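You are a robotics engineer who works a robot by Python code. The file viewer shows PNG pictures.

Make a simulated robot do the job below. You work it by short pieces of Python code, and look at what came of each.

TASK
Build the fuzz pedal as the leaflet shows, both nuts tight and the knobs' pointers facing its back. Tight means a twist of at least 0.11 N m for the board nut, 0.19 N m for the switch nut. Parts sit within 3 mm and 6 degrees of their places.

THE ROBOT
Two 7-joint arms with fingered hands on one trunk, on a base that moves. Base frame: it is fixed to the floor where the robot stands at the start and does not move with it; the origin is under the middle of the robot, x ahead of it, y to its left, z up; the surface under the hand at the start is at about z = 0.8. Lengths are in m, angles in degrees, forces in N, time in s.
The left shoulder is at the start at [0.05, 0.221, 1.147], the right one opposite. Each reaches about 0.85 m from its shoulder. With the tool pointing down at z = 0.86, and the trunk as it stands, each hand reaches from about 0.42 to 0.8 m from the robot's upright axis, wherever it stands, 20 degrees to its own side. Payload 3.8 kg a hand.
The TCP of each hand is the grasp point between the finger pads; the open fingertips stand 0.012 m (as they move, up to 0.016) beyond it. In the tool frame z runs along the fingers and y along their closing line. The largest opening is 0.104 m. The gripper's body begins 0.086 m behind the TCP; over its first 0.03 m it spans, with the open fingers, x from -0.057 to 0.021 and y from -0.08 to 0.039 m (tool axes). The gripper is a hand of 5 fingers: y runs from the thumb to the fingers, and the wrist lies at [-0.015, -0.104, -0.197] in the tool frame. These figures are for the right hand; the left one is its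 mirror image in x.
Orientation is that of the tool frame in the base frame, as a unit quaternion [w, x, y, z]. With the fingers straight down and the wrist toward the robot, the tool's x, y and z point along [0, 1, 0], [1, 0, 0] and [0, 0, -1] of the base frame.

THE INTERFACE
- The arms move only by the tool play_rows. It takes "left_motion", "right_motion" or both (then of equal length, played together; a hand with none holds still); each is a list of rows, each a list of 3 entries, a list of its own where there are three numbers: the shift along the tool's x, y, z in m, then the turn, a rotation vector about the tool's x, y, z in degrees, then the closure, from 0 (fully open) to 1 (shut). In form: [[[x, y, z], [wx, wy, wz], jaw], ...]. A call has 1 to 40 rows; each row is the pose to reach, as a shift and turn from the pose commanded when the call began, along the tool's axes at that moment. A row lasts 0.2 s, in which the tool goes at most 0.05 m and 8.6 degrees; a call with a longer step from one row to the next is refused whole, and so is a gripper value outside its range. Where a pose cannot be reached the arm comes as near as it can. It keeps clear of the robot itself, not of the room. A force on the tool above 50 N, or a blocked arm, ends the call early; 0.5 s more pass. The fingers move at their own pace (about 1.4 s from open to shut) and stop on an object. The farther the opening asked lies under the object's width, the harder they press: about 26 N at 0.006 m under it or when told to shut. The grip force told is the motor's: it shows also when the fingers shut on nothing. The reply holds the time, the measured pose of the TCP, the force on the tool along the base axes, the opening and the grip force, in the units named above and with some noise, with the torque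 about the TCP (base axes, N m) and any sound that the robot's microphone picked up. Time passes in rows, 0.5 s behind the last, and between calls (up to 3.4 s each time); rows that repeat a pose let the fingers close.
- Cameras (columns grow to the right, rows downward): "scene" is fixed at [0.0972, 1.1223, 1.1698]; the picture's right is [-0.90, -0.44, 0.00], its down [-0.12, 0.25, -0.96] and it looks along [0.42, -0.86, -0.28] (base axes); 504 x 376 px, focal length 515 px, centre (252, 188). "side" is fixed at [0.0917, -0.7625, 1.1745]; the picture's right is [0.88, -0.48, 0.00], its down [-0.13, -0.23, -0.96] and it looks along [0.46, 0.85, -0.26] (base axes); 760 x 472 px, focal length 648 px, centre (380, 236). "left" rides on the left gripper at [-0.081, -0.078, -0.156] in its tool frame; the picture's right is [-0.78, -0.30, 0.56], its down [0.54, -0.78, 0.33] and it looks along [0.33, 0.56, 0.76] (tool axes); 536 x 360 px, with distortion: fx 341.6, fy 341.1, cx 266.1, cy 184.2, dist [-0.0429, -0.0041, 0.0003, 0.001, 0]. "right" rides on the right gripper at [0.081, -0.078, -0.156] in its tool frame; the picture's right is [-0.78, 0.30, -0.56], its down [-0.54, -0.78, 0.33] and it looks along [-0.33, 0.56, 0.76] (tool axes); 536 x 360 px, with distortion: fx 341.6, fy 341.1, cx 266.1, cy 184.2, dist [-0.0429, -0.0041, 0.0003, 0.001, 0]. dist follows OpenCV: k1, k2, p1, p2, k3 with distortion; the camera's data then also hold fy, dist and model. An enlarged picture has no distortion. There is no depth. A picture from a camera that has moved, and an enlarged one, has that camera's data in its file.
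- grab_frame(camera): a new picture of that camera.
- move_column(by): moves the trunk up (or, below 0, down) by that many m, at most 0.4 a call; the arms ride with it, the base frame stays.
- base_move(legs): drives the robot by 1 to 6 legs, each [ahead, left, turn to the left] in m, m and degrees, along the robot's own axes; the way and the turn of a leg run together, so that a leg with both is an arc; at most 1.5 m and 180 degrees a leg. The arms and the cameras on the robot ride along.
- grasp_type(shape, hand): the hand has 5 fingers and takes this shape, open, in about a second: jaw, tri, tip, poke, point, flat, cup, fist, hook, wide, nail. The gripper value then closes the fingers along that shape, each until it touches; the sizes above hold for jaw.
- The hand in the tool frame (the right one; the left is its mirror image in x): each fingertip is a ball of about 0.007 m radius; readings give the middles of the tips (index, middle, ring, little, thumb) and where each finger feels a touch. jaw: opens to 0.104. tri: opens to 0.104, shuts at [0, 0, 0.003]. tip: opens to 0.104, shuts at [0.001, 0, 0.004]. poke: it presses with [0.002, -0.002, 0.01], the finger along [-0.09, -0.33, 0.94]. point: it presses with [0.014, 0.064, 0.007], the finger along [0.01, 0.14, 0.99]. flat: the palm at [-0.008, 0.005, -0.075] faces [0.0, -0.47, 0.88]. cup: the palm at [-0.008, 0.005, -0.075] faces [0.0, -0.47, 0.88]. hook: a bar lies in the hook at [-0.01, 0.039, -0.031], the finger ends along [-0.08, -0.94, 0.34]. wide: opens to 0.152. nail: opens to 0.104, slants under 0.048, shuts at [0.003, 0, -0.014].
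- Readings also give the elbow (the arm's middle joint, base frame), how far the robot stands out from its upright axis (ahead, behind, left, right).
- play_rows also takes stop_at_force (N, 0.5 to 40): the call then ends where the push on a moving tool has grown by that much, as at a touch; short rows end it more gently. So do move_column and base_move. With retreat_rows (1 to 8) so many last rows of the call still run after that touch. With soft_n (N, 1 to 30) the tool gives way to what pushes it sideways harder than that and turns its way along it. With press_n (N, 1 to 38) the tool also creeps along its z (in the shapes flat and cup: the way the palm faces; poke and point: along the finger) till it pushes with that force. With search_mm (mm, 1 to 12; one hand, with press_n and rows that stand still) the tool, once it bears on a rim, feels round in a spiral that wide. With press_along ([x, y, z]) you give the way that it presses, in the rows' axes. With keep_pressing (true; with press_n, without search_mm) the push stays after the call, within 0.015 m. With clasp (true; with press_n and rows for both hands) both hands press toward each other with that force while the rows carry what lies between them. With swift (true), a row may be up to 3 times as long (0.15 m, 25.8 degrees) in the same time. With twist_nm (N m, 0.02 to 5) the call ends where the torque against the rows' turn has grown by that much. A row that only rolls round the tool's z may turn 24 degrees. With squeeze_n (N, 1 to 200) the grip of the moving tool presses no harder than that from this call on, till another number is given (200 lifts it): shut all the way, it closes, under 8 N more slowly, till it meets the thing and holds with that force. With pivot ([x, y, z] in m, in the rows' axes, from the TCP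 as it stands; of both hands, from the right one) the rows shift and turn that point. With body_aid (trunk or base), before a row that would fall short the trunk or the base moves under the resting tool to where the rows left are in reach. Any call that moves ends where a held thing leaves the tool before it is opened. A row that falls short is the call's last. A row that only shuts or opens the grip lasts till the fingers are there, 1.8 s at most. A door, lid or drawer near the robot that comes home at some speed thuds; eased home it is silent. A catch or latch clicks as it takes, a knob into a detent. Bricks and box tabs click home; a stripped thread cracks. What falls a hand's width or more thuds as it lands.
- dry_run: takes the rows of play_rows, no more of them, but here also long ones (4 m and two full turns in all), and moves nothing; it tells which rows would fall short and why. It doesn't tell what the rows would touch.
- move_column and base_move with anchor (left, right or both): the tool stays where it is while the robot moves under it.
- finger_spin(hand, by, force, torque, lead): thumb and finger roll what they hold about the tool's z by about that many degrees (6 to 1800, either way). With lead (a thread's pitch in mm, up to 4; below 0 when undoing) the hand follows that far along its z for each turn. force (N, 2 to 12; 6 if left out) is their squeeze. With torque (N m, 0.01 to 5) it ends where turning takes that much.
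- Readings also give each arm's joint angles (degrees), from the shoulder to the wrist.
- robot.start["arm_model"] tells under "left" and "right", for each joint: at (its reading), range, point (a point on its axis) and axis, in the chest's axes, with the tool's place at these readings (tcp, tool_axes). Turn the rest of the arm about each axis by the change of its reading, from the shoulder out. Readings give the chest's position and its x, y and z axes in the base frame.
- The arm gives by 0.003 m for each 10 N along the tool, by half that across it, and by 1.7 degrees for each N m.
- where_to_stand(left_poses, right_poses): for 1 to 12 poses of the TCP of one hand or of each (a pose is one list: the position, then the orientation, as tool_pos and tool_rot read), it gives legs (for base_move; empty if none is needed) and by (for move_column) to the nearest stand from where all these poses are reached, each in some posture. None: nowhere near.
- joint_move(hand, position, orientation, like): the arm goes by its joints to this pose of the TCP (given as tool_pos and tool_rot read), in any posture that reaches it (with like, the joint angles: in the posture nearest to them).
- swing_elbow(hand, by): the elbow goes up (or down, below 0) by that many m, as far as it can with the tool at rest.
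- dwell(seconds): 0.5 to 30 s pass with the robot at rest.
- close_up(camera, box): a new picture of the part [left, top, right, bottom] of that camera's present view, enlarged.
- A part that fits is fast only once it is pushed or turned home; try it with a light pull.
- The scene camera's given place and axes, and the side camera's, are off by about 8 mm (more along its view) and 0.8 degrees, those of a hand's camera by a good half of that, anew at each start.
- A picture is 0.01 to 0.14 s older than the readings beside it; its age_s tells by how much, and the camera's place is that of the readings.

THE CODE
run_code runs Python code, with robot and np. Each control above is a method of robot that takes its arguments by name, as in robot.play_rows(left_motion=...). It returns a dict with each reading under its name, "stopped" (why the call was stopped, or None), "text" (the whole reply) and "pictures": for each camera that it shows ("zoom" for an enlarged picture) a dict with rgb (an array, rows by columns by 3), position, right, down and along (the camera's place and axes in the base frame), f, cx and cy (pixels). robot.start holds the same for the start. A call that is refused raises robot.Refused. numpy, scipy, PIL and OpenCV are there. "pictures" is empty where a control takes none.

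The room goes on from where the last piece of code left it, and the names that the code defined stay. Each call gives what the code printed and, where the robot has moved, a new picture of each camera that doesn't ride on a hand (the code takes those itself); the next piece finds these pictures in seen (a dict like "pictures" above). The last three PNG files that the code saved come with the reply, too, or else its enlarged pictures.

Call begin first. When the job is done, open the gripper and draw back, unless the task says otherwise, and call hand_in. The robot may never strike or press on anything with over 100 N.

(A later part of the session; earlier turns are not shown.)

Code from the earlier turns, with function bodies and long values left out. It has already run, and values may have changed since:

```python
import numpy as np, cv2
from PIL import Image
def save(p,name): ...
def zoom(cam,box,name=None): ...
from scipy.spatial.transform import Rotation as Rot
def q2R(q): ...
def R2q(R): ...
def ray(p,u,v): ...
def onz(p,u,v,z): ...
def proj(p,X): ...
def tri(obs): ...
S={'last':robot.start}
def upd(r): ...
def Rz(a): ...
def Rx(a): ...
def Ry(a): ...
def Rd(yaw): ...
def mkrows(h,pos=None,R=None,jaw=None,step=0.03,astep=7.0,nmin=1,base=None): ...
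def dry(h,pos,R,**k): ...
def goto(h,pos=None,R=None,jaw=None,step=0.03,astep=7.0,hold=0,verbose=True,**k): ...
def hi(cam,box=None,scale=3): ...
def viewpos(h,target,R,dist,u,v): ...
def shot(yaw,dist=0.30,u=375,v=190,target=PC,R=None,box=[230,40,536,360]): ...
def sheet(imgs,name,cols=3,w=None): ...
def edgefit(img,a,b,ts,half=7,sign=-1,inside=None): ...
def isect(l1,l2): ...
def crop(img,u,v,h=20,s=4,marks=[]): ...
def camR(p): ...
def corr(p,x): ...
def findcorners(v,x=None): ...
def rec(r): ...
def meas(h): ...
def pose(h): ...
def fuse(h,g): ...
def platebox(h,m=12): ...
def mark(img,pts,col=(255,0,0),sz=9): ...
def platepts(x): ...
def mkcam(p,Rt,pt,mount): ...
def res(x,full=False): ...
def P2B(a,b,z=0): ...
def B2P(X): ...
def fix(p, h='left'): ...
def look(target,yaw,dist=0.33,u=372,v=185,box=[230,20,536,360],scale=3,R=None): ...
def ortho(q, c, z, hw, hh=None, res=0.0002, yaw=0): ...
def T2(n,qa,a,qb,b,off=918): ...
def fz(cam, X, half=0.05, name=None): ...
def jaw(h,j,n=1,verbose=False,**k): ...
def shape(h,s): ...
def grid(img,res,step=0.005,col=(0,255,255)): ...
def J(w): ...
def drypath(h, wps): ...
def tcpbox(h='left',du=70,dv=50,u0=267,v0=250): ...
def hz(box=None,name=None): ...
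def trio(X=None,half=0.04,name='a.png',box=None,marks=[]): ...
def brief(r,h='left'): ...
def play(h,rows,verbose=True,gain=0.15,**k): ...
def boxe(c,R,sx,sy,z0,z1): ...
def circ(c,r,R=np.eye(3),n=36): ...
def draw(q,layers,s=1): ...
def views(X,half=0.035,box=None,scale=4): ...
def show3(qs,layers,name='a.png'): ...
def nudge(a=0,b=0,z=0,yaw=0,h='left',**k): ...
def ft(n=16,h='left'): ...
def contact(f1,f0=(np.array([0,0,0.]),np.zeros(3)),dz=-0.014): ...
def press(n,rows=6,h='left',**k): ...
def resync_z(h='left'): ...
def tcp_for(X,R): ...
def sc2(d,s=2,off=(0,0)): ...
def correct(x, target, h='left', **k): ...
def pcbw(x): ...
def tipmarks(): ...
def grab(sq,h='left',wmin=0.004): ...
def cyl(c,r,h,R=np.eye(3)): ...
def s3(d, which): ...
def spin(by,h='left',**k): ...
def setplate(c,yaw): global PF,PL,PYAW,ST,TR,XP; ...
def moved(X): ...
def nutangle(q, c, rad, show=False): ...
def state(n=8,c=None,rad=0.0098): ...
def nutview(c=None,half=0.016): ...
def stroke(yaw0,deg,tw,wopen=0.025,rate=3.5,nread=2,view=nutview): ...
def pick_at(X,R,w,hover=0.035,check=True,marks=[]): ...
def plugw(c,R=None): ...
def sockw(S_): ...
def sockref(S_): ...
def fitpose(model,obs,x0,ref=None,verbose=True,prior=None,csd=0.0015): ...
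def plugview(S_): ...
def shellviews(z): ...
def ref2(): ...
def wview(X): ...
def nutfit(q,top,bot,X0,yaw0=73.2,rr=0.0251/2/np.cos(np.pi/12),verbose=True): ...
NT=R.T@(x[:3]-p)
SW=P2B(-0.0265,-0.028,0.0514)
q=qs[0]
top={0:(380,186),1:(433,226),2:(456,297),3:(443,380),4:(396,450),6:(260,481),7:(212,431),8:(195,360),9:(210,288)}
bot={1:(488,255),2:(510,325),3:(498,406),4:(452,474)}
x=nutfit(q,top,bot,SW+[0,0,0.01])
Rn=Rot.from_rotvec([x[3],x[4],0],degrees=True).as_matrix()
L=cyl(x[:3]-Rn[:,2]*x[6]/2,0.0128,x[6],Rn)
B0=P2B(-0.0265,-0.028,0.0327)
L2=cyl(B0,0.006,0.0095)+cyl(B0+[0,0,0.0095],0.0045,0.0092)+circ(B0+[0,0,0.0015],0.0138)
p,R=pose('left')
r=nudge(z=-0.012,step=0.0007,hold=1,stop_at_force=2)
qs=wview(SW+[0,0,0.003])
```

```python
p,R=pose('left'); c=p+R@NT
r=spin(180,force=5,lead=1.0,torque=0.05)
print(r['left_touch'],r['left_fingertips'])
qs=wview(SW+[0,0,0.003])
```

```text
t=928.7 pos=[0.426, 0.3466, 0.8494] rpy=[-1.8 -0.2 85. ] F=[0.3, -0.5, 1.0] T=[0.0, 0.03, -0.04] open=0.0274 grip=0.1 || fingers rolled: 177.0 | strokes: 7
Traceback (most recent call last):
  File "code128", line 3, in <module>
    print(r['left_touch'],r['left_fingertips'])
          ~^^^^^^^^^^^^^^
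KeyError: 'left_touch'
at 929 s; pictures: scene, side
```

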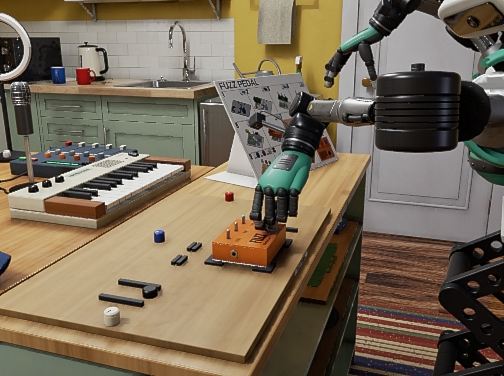

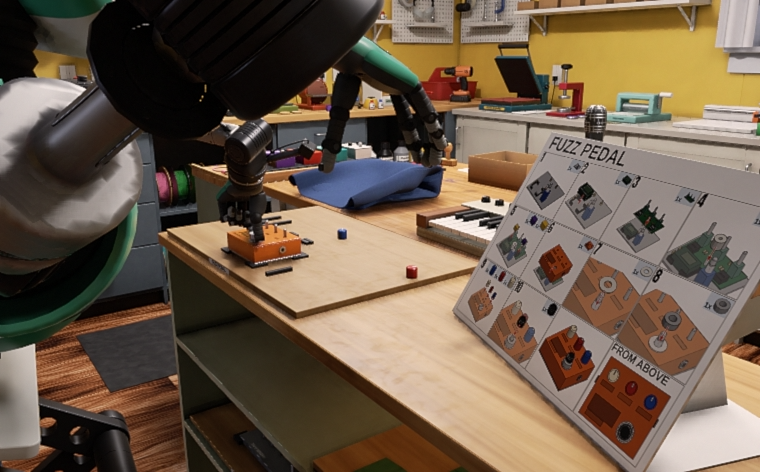

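```python
print(S['last']['left_fingertips'])
qs=wview(SW+[0,0,0.003])
```

```text
[[-0.0039, 0.0203, -0.0133], [0.0092, -0.0028, -0.0502], [0.0242, -0.0059, -0.0585], [0.036, -0.0078, -0.0641], [-0.002, -0.0218, -0.015]]
at 929 s; pictures: h.png, a.png
```

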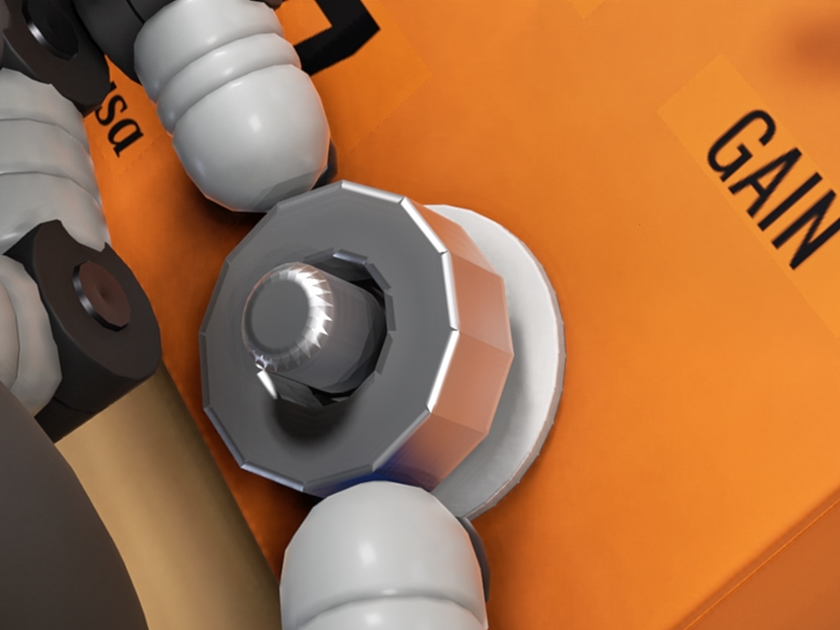

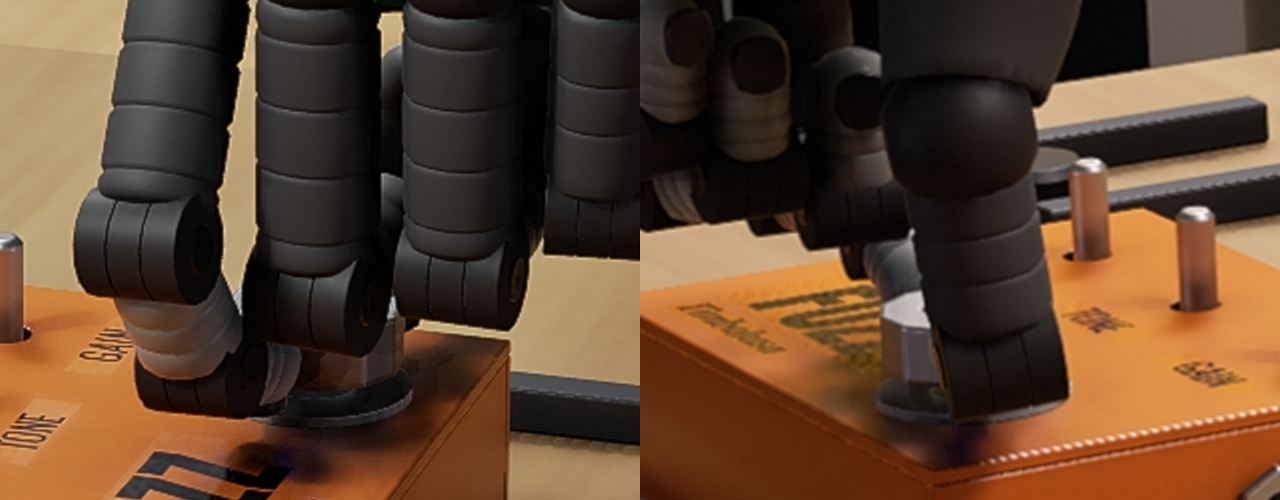

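```python
q=qs[0]
top={0:(343,180),1:(405,195),2:(447,251),3:(457,330),4:(430,411),5:(372,472),7:(241,466),8:(205,406),9:(200,331),10:(226,261)}
bot={2:(503,278),3:(513,354),4:(490,432)}
x=nutfit(q,top,bot,SW-[0,0,0.008]); print(x[:3]-P2B(-0.0265,-0.028,0))
p,R=pose('left'); print('in tool',R.T@(x[:3]-p))
NC=np.array([-0.0031,-0.0008,-0.0126])
c=x[:3]+[0,0,0.0015]
r=goto('left',c-Rd(85)@NC,Rd(85),step=0.001,astep=1,hold=2,gain=0)
r=spin(300,force=5,lead=1.0,torque=0.05)
qs=wview(SW+[0,0,0.003])
```

```text
[ 0.4309  0.3453  0.863   0.0515 -0.4191 56.5654  0.0092] sd [0.0002 0.0002 0.0004 0.3319 0.289  0.1531 0.0001] rms 0.9651344481976358
[ 0.0001 -0.0004  0.0441]
in tool [-0.0047 -0.0006 -0.0135]
t=929.9 pos=[0.4275, 0.3462, 0.8501] rpy=[-0.1  0.1 85. ] F=[0.3, -0.5, -0.8] T=[0.0, 0.04, -0.03] open=0.0279 grip=0.0 || mean force: [-0.57, 0.47, 0.53]
t=954.3 pos=[0.4275, 0.3466, 0.8498] rpy=[-0.   0.1 85. ] F=[-0.7, -0.3, 0.4] T=[0.02, 0.0, 0.03] open=0.0278 grip=0.0 || mean force: [-1.11, -0.47, 0.0] | fingers rolled: 298.0 | strokes: 11
at 954 s; pictures: scene, side, h.png, a.png
```

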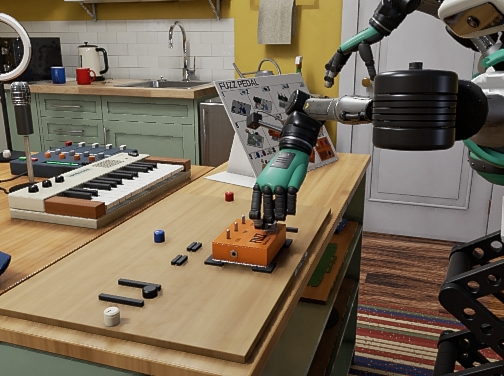

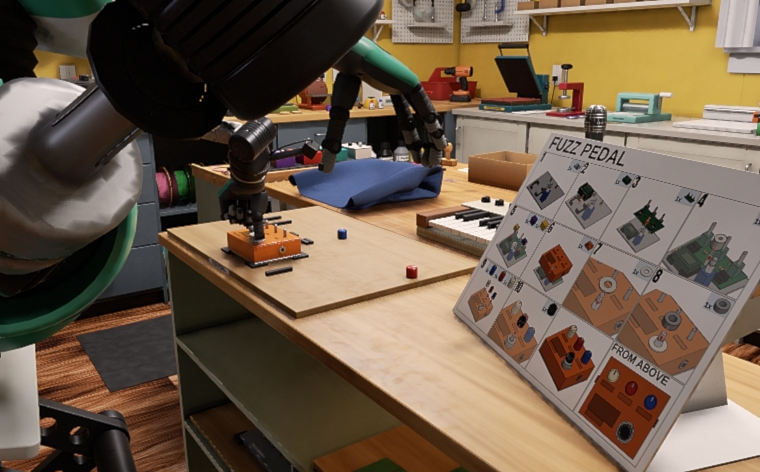

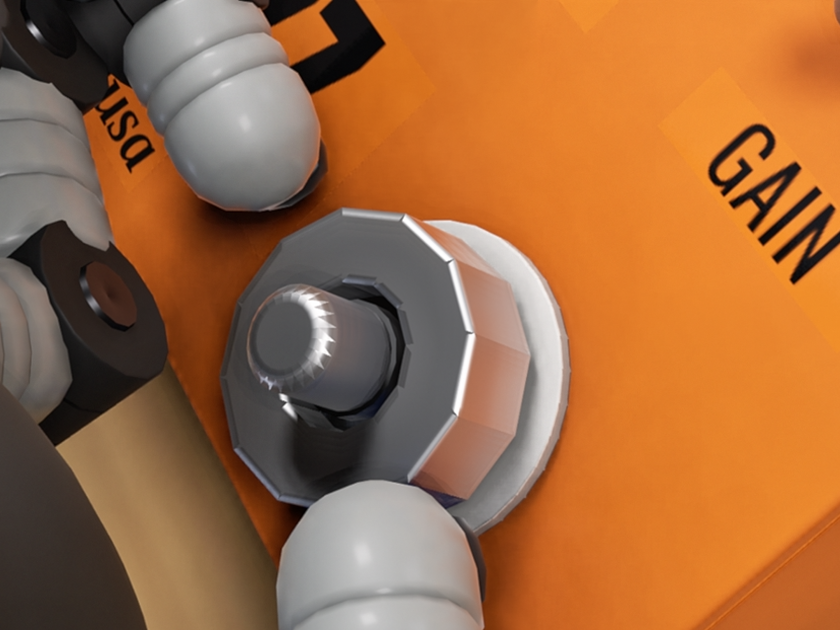

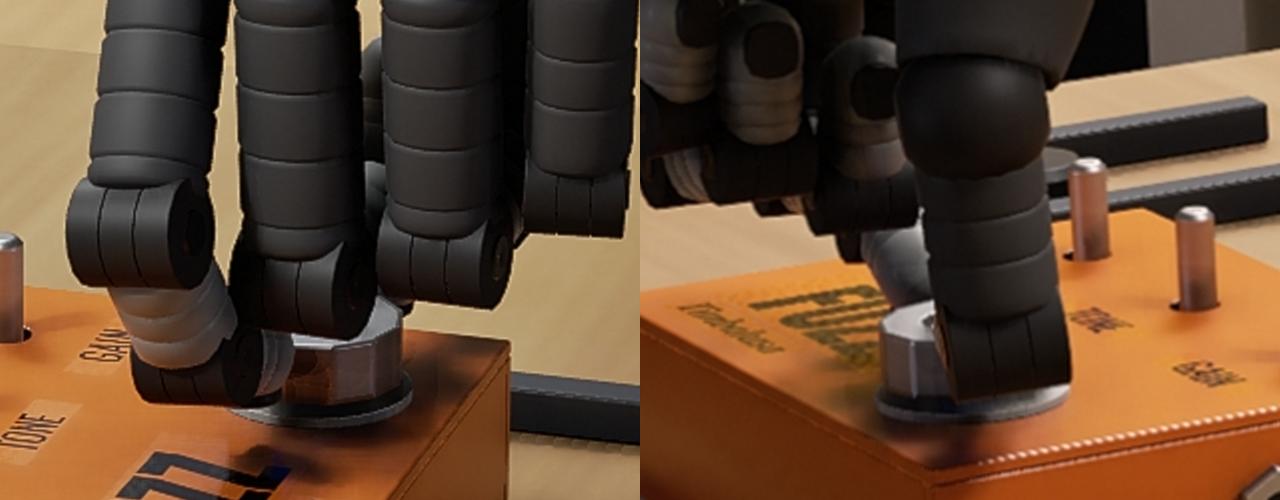

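```python
q=qs[0]
top={0:(342,207),1:(406,213),2:(455,259),3:(474,333),4:(459,415),5:(414,482),7:(279,501),8:(235,453),9:(219,380),10:(236,305),11:(282,240)}
bot={2:(511,286),3:(529,355),4:(515,434),5:(470,498)}
x=nutfit(q,top,bot,SW-[0,0,0.008]); print(x[:3]-P2B(-0.0265,-0.028,0))
p,R=pose('left'); print('in tool',R.T@(x[:3]-p))
r=goto('left',p+[0,-0.0005,-0.0008],step=0.001,hold=1,gain=0)
r=spin(270,force=6,lead=1.2,torque=0.05)
qs=wview(SW+[0,0,0.003])
```

```text
[ 0.4313  0.3444  0.8604  0.0284  0.6086 65.2387  0.009 ] sd [0.0002 0.0002 0.0004 0.3031 0.2869 0.1486 0.0001] rms 1.2373631145745592
[ 0.0005 -0.0013  0.0415]
in tool [-0.0037 -0.0017 -0.0106]
t=954.9 pos=[0.4269, 0.3472, 0.8491] rpy=[-0.1  0.1 85. ] F=[1.1, 0.6, -0.1] T=[-0.03, -0.01, -0.01] open=0.0278 grip=0.2
t=977.5 pos=[0.427, 0.3468, 0.8476] rpy=[-0.1  0.1 85. ] F=[0.1, -0.1, 0.3] T=[0.03, -0.02, 0.0] open=0.027 grip=0.0 || mean force: [-0.14, 0.18, 0.64] | fingers rolled: 268.0 | strokes: 10
at 978 s; pictures: scene, side, h.png, a.png
```

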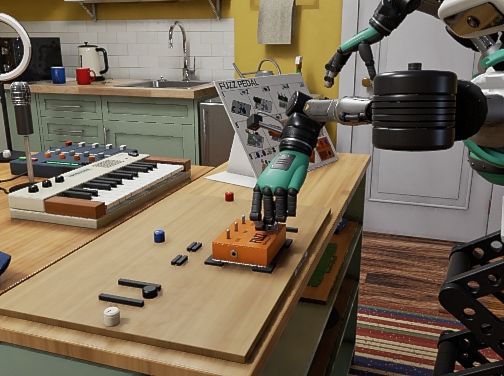

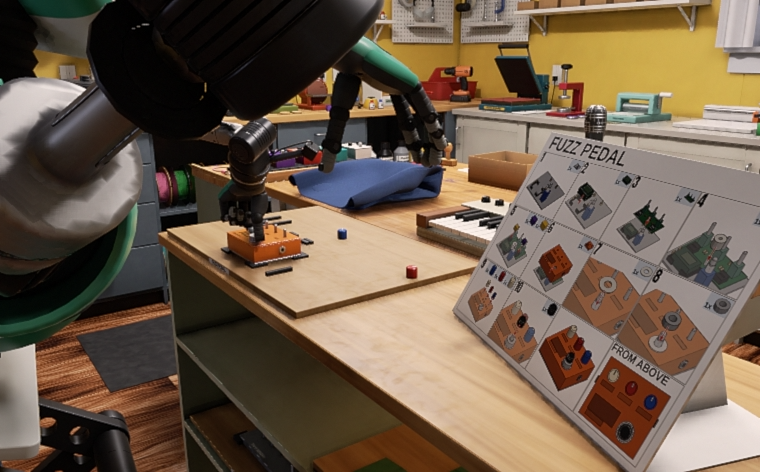

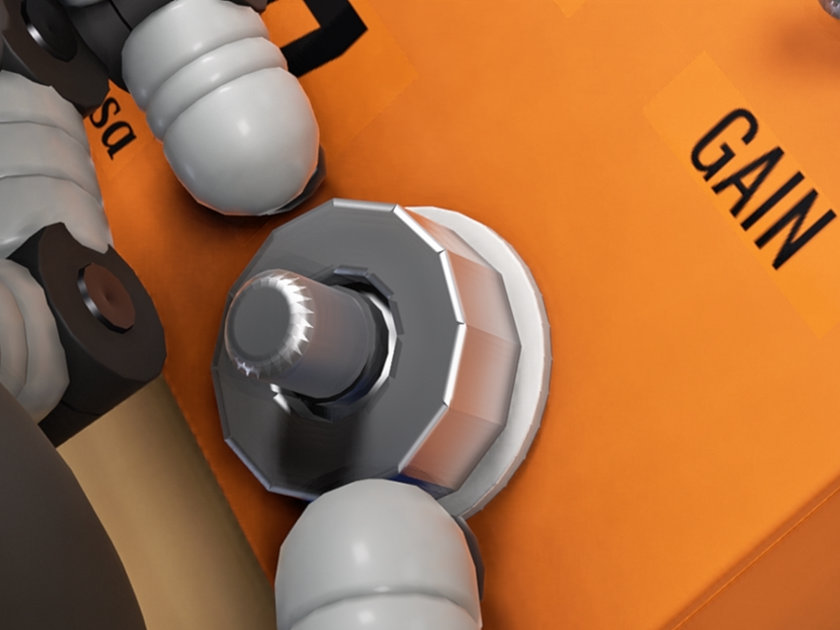

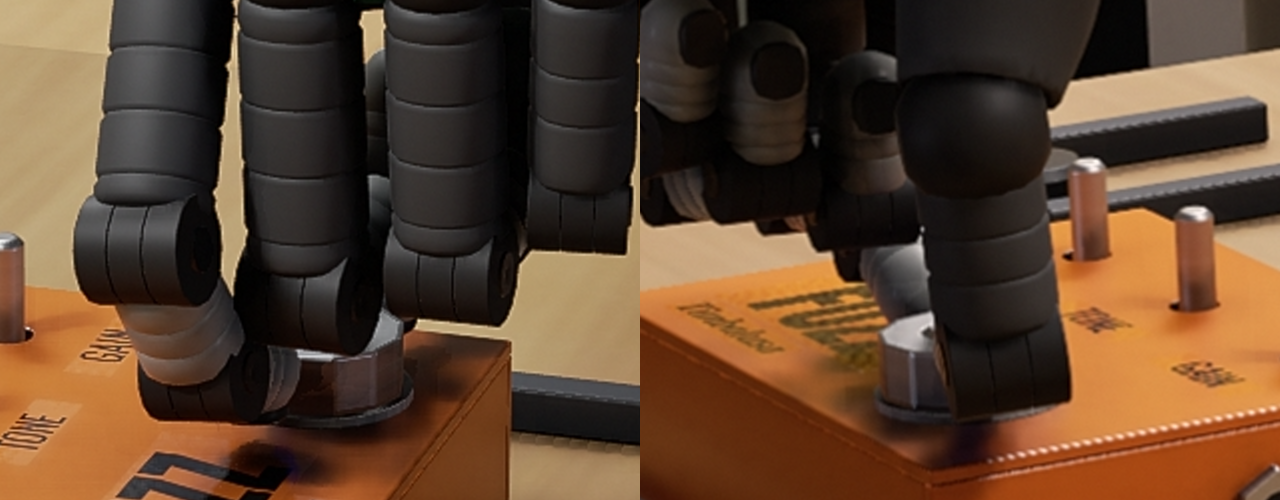

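```python
r=spin(150,force=7,torque=0.06)
print(r['text'][:100])
qs=wview(SW+[0,0,0.003])
```

```text
t=984.5 pos=[0.427, 0.3468, 0.8476] rpy=[-0.   0.1 85. ] F=[0.5, -0.7, 1.0] T=[0.01, -0.01, -0.03] open=0.0267 grip=0.1 || mean force: [0.03, 0.26, 0.77] | fingers rolled: 67.0 | strokes: 2 | stopped: the twist at the wrist rose to the torque asked for
t: 984.5
left_tool_pos: [0.427, 0.3468, 0.8476]
left_tool_rot: [0.0, 0.044, 0.999, -0.001]
left_ft_f
at 985 s; pictures: scene, side, h.png, a.png
```

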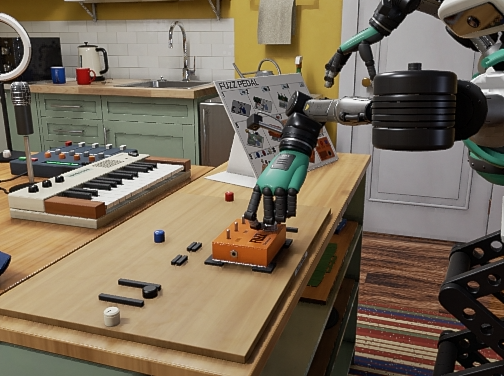

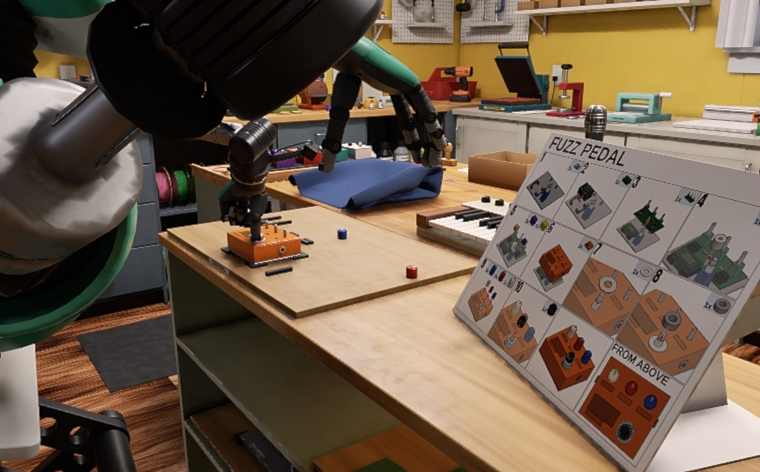

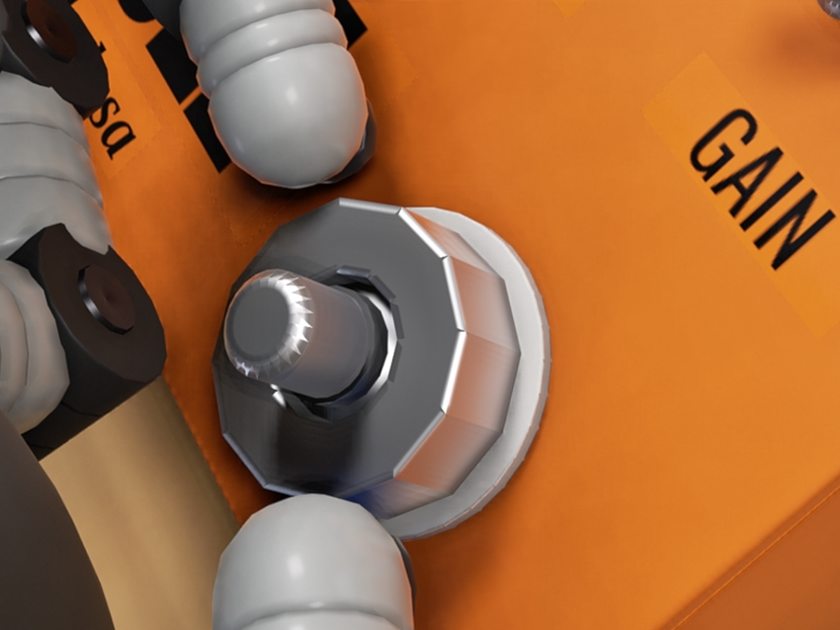

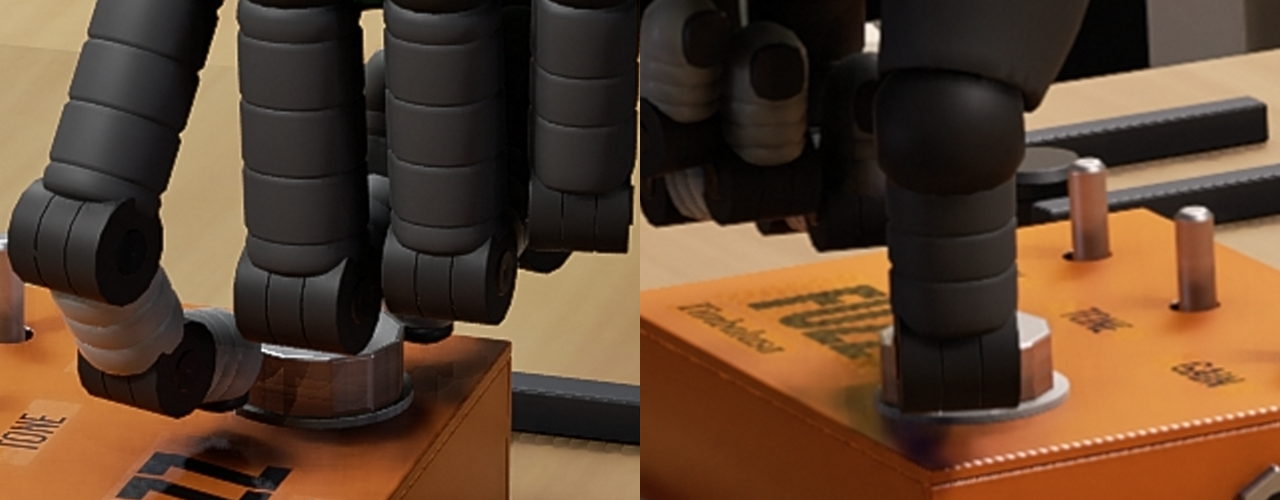

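```python
r=nudge(z=0.045,step=0.006,hold=1)
r=shape('left','tip'); r=jaw('left',J(0.04),4,verbose=True)
print(r['left_fingertips'])
SN=P2B(-0.0265,-0.028,0.0387)
a=fz('scene',SN,0.03); b=fz('side',SN,0.03)
sheet([draw(a,[],2)[126:626,184:824],draw(b,[],2)[222:722,440:1080]],'a.png',2)
q=fix(hi('left',[200,120,420,330],4)); save(q,'h.png')
```

```text
t=986.7 pos=[0.4268, 0.3455, 0.893] rpy=[-0.1  0.1 85. ] F=[0.3, 0.0, -0.2] T=[-0.02, -0.01, 0.02] open=0.0276 grip=0.1
t=989.9 pos=[0.4265, 0.3456, 0.8931] rpy=[-0.1  0.1 85. ] F=[0.2, 0.3, -0.5] T=[-0.02, -0.01, 0.0] open=0.0399 grip=0.1 || mean force: [0.01, -0.15, -0.01]
[[0.0003, 0.0265, 0.0037], [0.0085, -0.0045, -0.0465], [0.0255, -0.007, -0.0545], [0.036, -0.0072, -0.0622], [-0.0005, -0.0277, 0.003]]
at 990 s; pictures: scene, side, a.png, h.png
```

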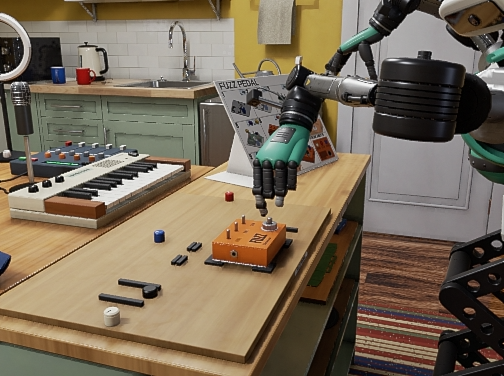

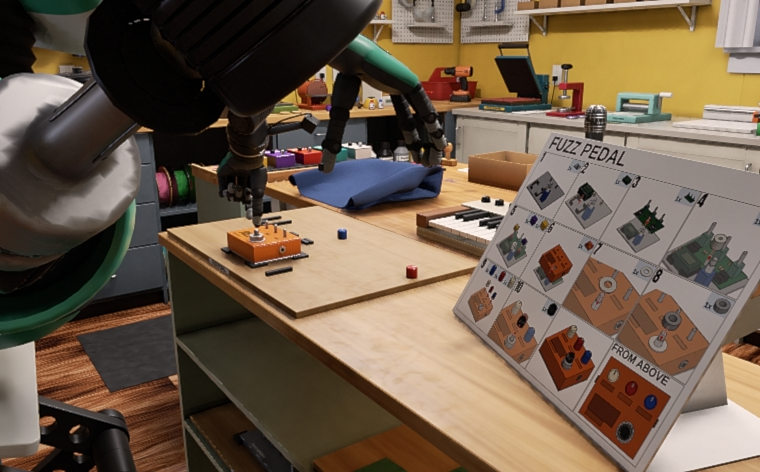

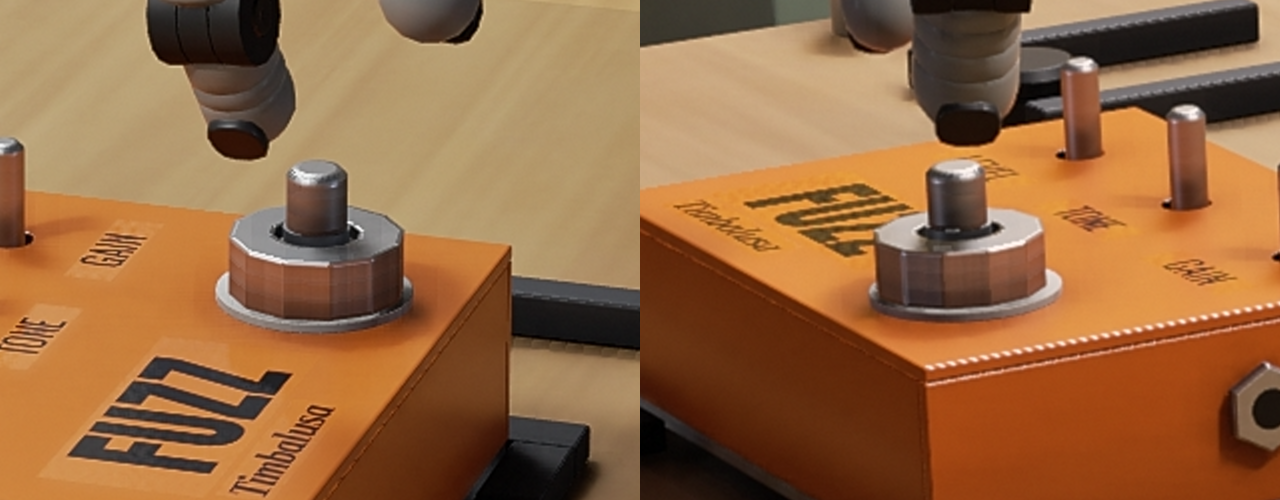

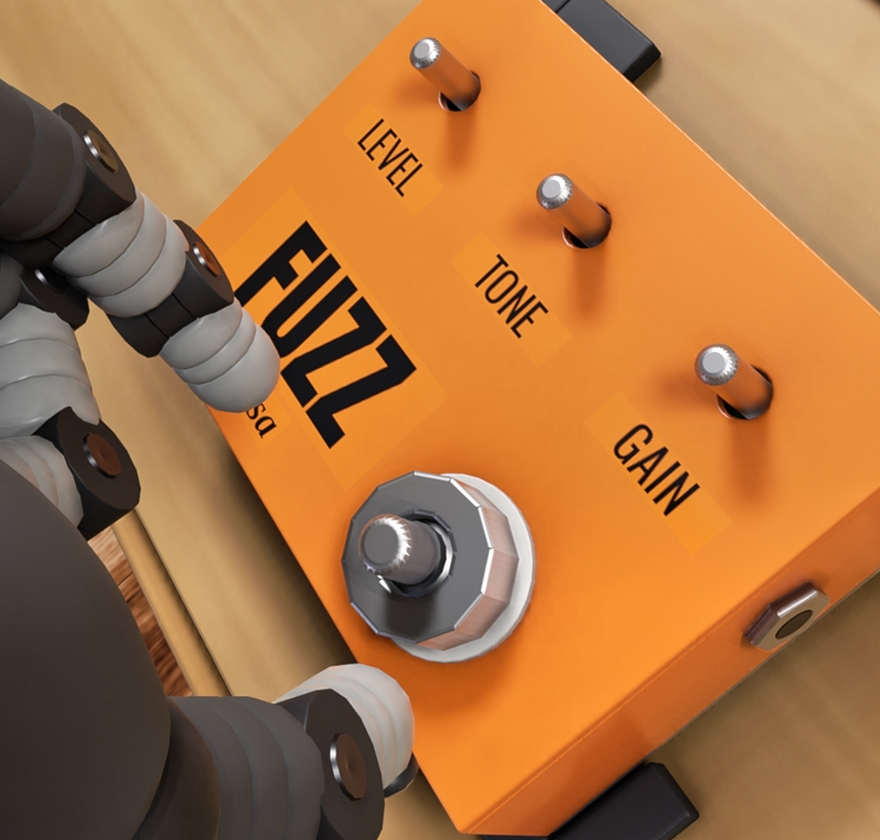

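```python
from scipy.ndimage import map_coordinates, gaussian_filter
STP=P2B(-0.0265,-0.028,0.0432)
def nutang(q,c=None,show=False):
    c=STP if c is None else c
    res=0.0001; img=ortho(q,c,c[2],0.02,0.02,res,0); g=gaussian_filter(img.astype(float).mean(2),1.5)
    gy,gx=np.gradient(g); best=[]
    ap=0.0124/res
    s=np.linspace(-0.9,0.9,9)*ap*np.tan(np.pi/12)
    for th in np.arange(0,30,0.5):
        a=np.radians(th+30*np.arange(12))[:,None]
        # base x -> up, base y -> left
        nx,ny=np.cos(a),np.sin(a); X=ap*nx-s*ny; Y=ap*ny+s*nx
        for dx in range(-20,21,2):
            for dy in range(-20,21,2):
                rr=200-(X+dx); cc=200-(Y+dy)
                v=-(map_coordinates(gy,[rr,cc],order=1)*nx+map_coordinates(gx,[rr,cc],order=1)*ny)
                best.append((np.sqrt(np.abs(v.mean(1))).sum(),th,dx,dy))
    b=max(best); print('flat normal mod 30:',b[1],'centre off mm',b[2]*0.1,b[3]*0.1)
    o=img.copy(); a=np.radians(b[1]+15+30*np.arange(12)); rv=ap/np.cos(np.pi/12)
    for t in a: cv2.circle(o,(int(200-(rv*np.sin(t)+b[3])),int(200-(rv*np.cos(t)+b[2]))),2,(0,255,0),-1)
    return b[1],c+[b[2]*res,b[3]*res,0],o
th,cc,o1=nutang(q)
y0=60+th
BC=P2B(-0.0265,-0.028,0.0410)
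R=Rd(y0)
r=goto('left',tcp_for(BC+[0,0,0.02],R),R,jaw=J(0.034),step=0.008,astep=3,hold=2)
r=goto('left',tcp_for(BC,R),step=0.002,stop_at_force=2,hold=2)
qs=wview(BC); th,cc,o2=nutang(qs[0]); sheet([o1,o2],'c.png',2)
```

```text
flat normal mod 30: 16.0 centre off mm -0.8 -1.0
t=991.0 pos=[0.4309, 0.3457, 0.8834] rpy=[-0.1 -0.1 76.1] F=[-0.1, 0.0, -0.4] T=[-0.02, 0.01, 0.04] open=0.0351 grip=0.1 || mean force: [-0.18, 0.32, -0.23]
t=993.6 pos=[0.4308, 0.3463, 0.8633] rpy=[-0.2 -0.1 76.2] F=[0.3, 0.7, 0.1] T=[0.05, 0.01, -0.03] open=0.0354 grip=0.1 || mean force: [-0.21, -0.43, 0.1]
flat normal mod 30: 16.0 centre off mm -0.4 -0.8
at 994 s; pictures: scene, side, h.png, a.png, c.png
```

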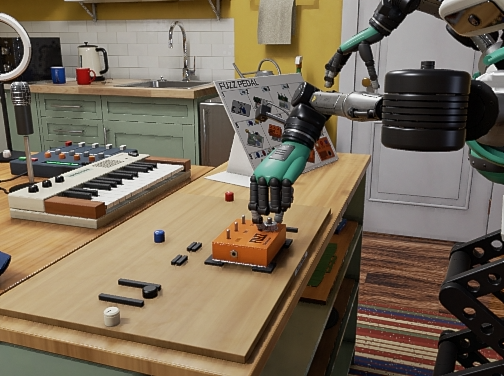

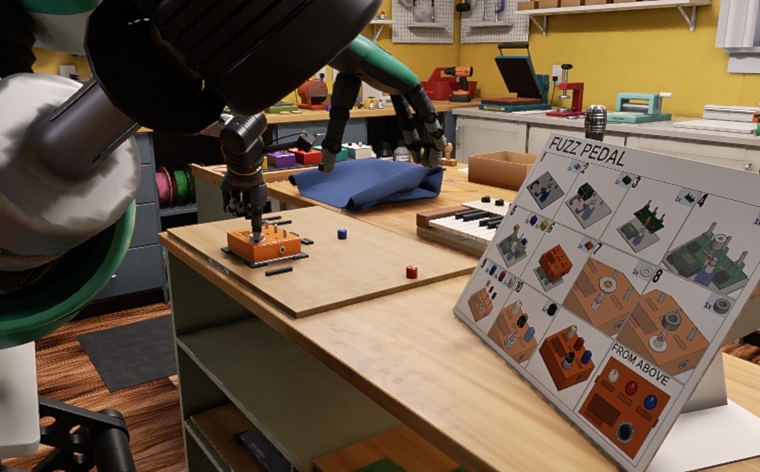

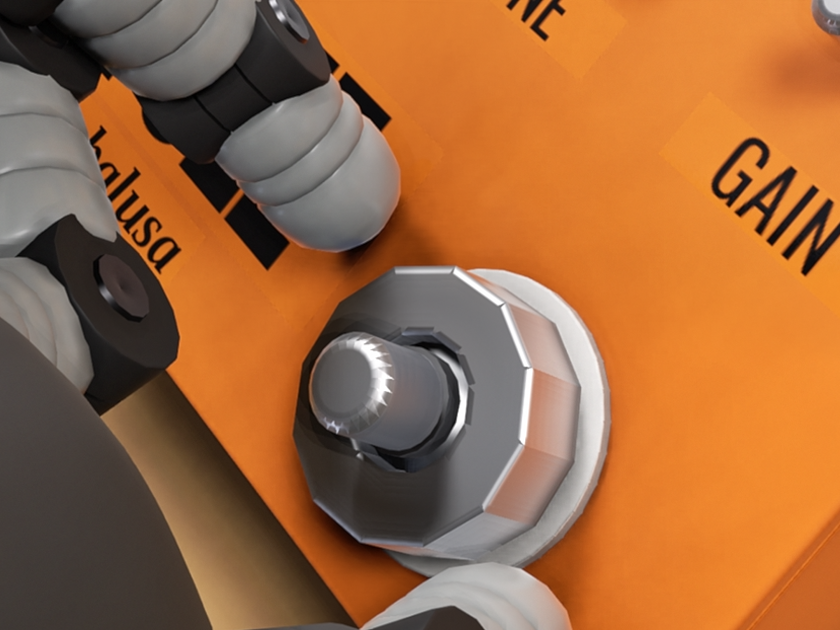

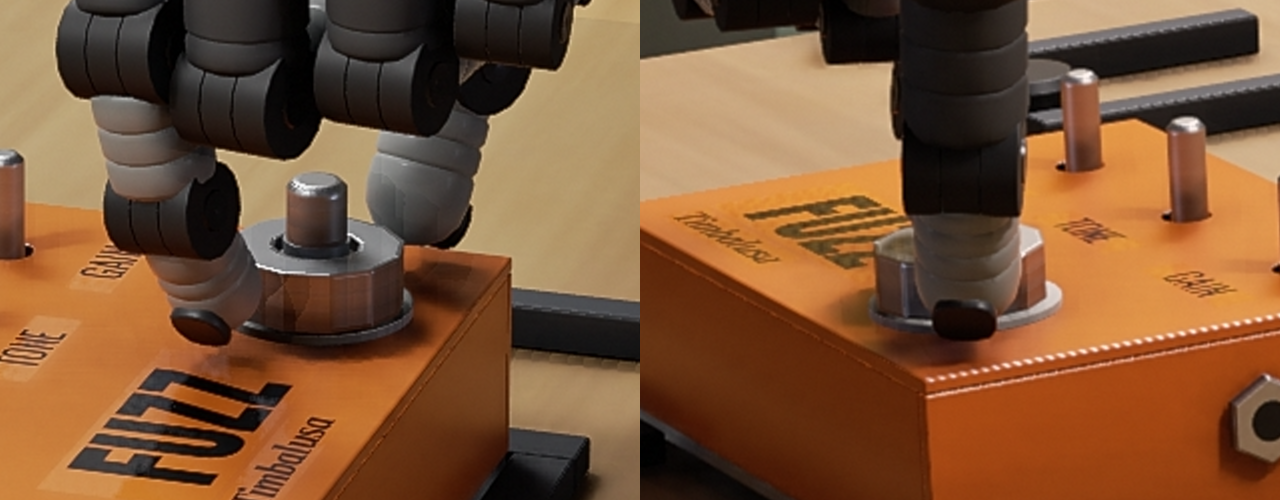

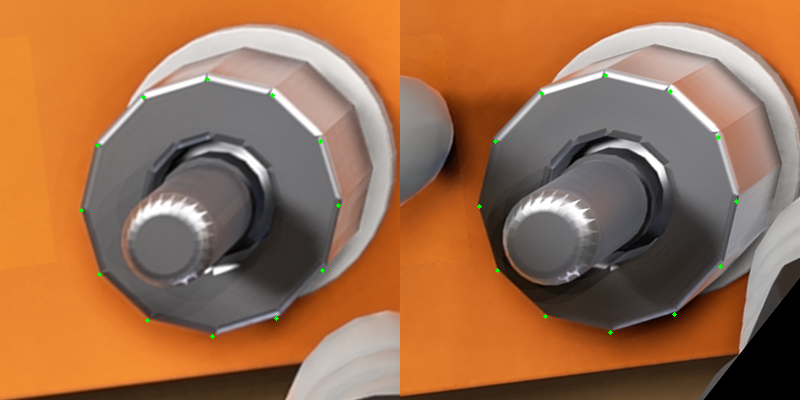

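```python
p,R=pose('left')
r=goto('left',p+[-0.0004,-0.0006,-0.0003],step=0.001,hold=1,gain=0,verbose=False)
f0=ft(6)
r=grab(8); print(r.get('left_touch'),r['left_mean force'])
r=grab(26); print(r.get('left_touch'),r['left_mean force'])
f1=ft(6)
qs=wview(BC)
```

```text
F(a,b,z) [ 0.04 -0.16  0.03] T(a,b,z) [-0.007 -0.001 -0.012]
t=999.1 pos=[0.4303, 0.3455, 0.8648] rpy=[-0.2 -0.1 76.2] F=[0.5, -0.7, 0.3] T=[0.0, 0.01, 0.03] open=0.0242 grip=8.2 || mean force: [-0.1, -0.01, 0.09] | touch: [[-0.0013, 0.0141, 0.0038], -, -, -, [-0.0004, -0.0119, 0.0038]]
[-0.0012, 0.018, 0.0031] [0.0, -0.0162, 0.0033]
[[-0.0013, 0.0141, 0.0038], None, None, None, [-0.0004, -0.0119, 0.0038]] [-0.1, -0.01, 0.09]
t=999.9 pos=[0.432, 0.3443, 0.8681] rpy=[-0.3 -0.  75.9] F=[0.3, 0.0, 7.8] T=[-0.01, -0.05, 0.02] open=0.0168 grip=26.1 || mean force: [-0.3, -0.15, 5.03] | touch: [[0.0008, 0.014, 0.0089], -, -, -, [0.0022, -0.0106, 0.0084]]
[-0.0019, 0.0113, 0.0025] [-0.0004, -0.0093, 0.0017]
[[0.0008, 0.014, 0.0089], None, None, None, [0.0022, -0.0106, 0.0084]] [-0.3, -0.15, 5.03]
F(a,b,z) [ 0.74 -0.19  7.63] T(a,b,z) [-0.001 -0.047 -0.03 ]
at 1003 s; pictures: scene, side, h.png, a.png
```

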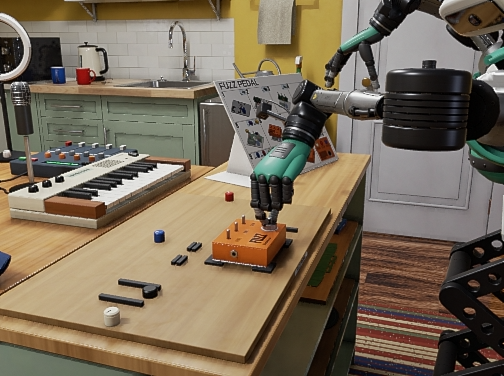

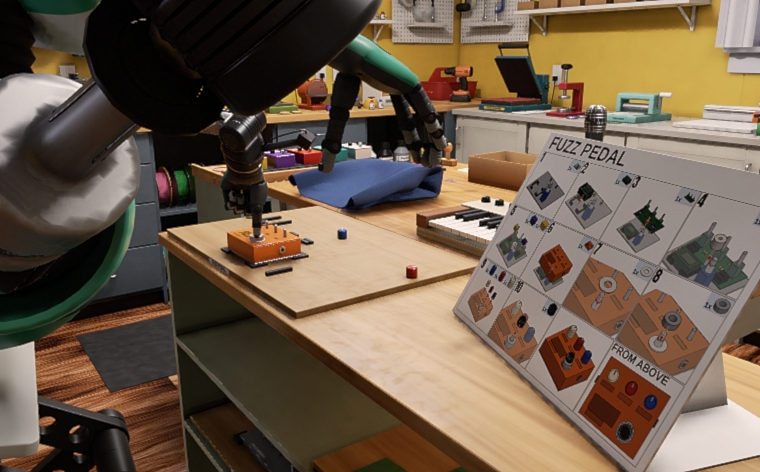

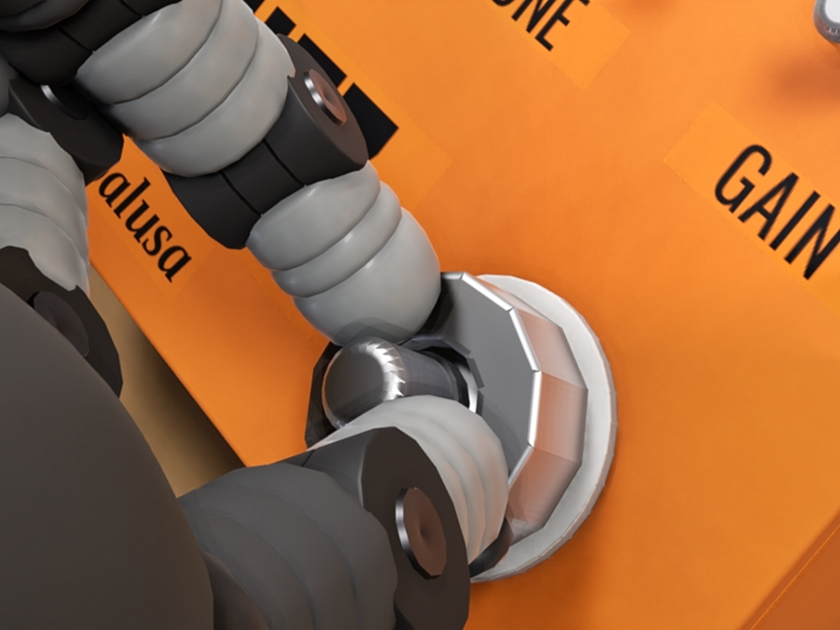

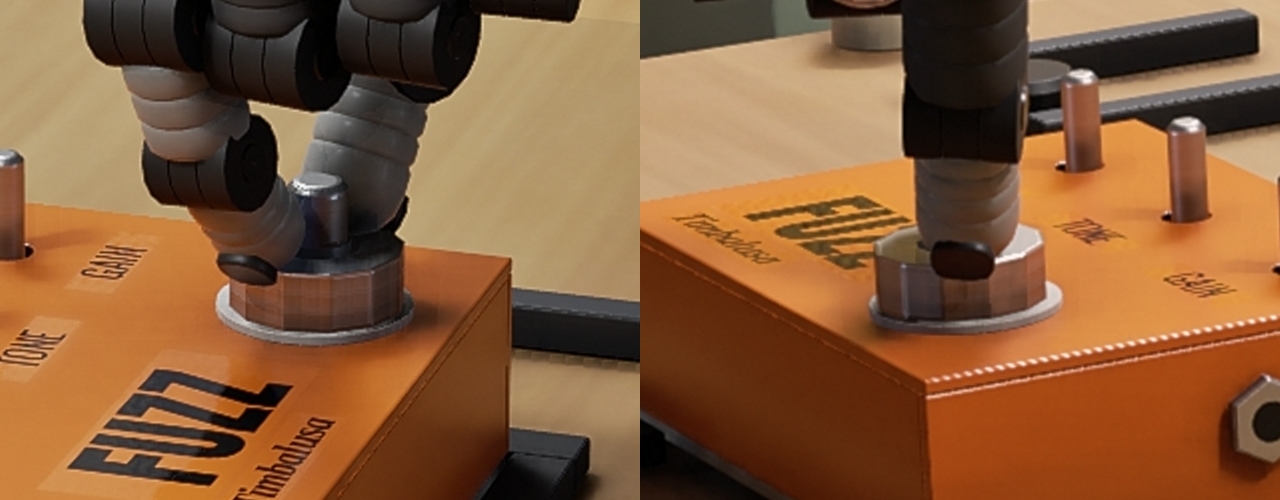

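```python
r=nudge(z=0.004,step=0.002,hold=0,verbose=False)
r=jaw('left',J(0.032),4,verbose=True,squeeze_n=8)
r=nudge(z=-0.009,step=0.0007,stop_at_force=2,hold=1)
print(r.get('left_touch'),r['left_fingertips'],pose('left')[0])
qs=wview(BC); th,cc,o2=nutang(qs[0])
```

```text
t=1005.2 pos=[0.4317, 0.3438, 0.8677] rpy=[-0.1 -0.  75.9] F=[0.1, 0.3, 0.0] T=[-0.01, 0.01, 0.0] open=0.0311 grip=0.1 || mean force: [0.48, 0.24, 0.47]
t=1007.9 pos=[0.4304, 0.3441, 0.8614] rpy=[-0.1 -0.  75.7] F=[0.0, 0.3, 0.5] T=[-0.01, -0.03, -0.02] open=0.0318 grip=0.0 || touch: [[-0.0034, 0.0254, 0.0112], -, -, -, [-0.0038, -0.0281, 0.0121]] | stopped in row 11 (left hand): FORCE
[[-0.0034, 0.0254, 0.0112], None, None, None, [-0.0038, -0.0281, 0.0121]] [[0.0006, 0.023, 0.0037], [0.0091, -0.0044, -0.047], [0.0253, -0.0067, -0.055], [0.0374, -0.0081, -0.0618], [0.0, -0.0254, 0.0028]] [0.4302 0.3456 0.8614]
flat normal mod 30: 16.5 centre off mm -0.2 0.0
at 1008 s; pictures: scene, side, h.png, a.png
```

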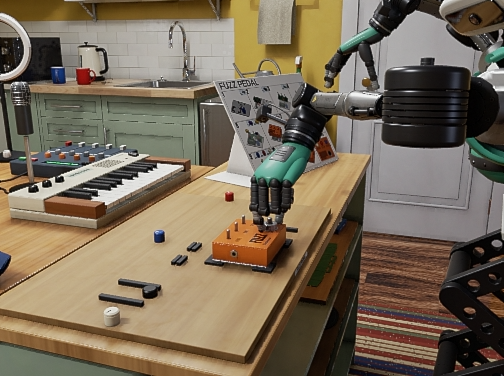

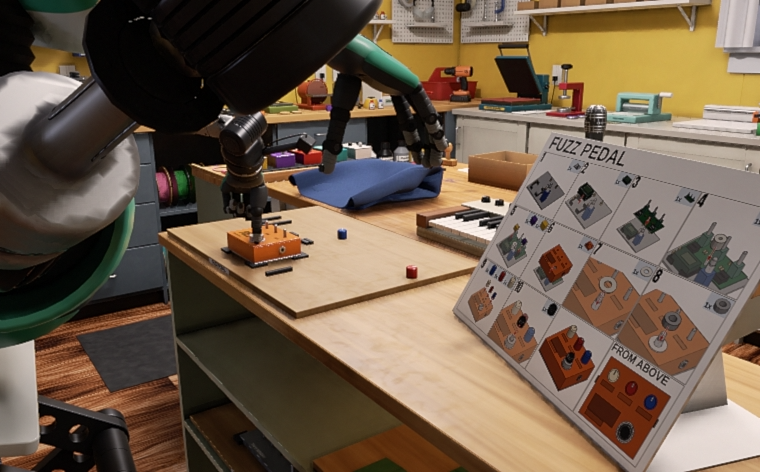

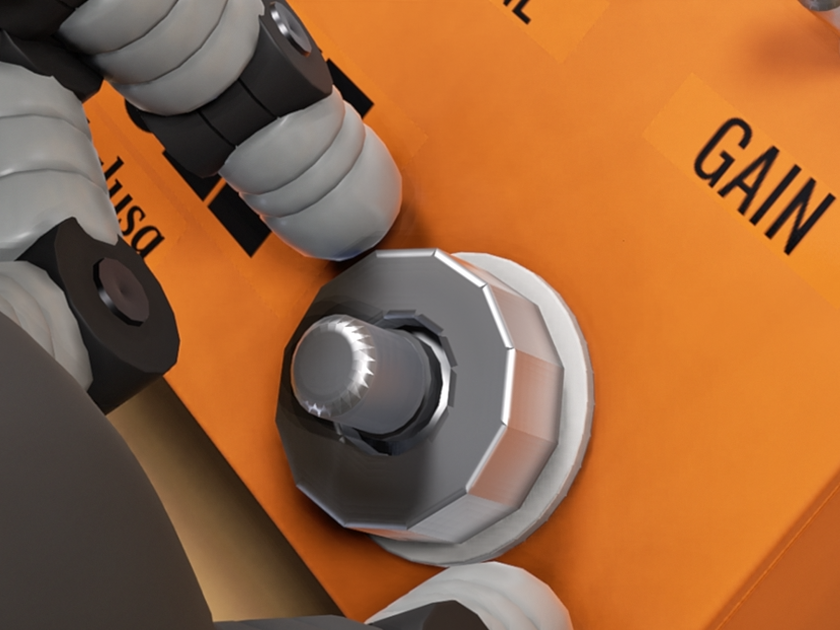

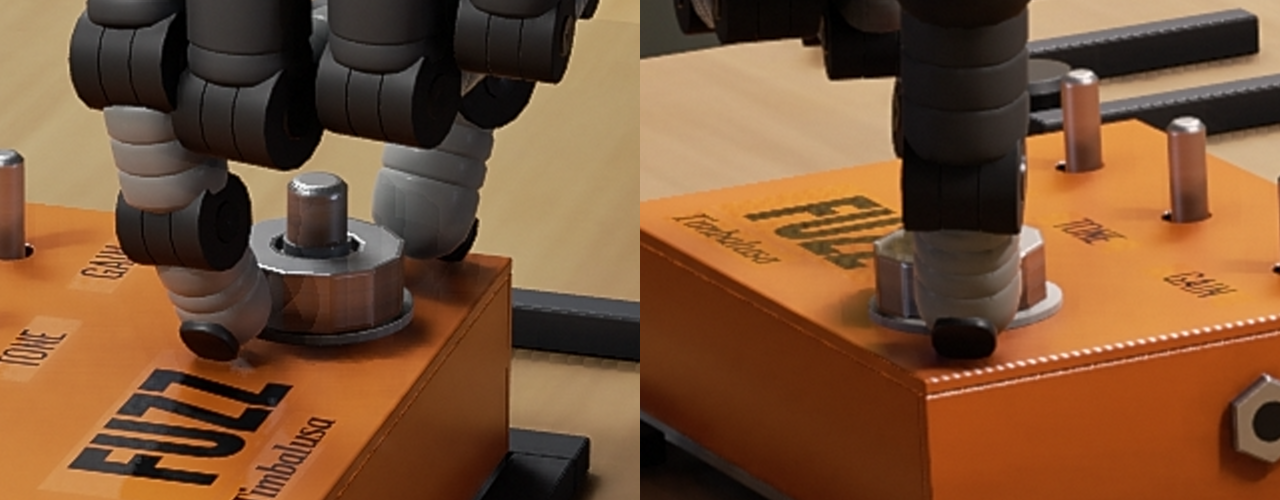

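```python
for sq in (8,15,21,26):
    r=jaw('left',1.0,4,squeeze_n=sq)
    print(sq,r['left_tool_pos'],r['left_opening'],r['left_gripper_force'],r['left_mean force'],r.get('left_touch'),r['left_fingertips'][0],r['left_fingertips'][4])
    if r['left_opening']<0.0195: break
qs=wview(BC)
```

```text
8 [0.4303, 0.3444, 0.8615] 0.0209 7.5 [0.11, 0.68, 1.69] [[-0.0011, 0.0157, 0.006], None, None, None, [-0.0003, -0.0122, 0.0031]] [-0.0003, 0.0187, 0.0031] [-0.0007, -0.0178, 0.0031]
15 [0.4303, 0.3448, 0.8615] 0.0208 15.1 [-0.23, 1.38, 1.64] [[-0.0019, 0.0136, 0.0053], None, None, None, [-0.0014, -0.0126, 0.0025]] [-0.0018, 0.0178, 0.0041] [-0.0009, -0.0166, 0.0032]
21 [0.43, 0.3455, 0.8615] 0.0183 20.7 [0.35, 0.89, 1.45] [[-0.0003, 0.0125, 0.0043], None, None, None, [0.0004, -0.0121, 0.003]] [-0.0005, 0.0172, 0.0039] [0.0004, -0.017, 0.0023]
at 1012 s; pictures: scene, side, h.png, a.png
```

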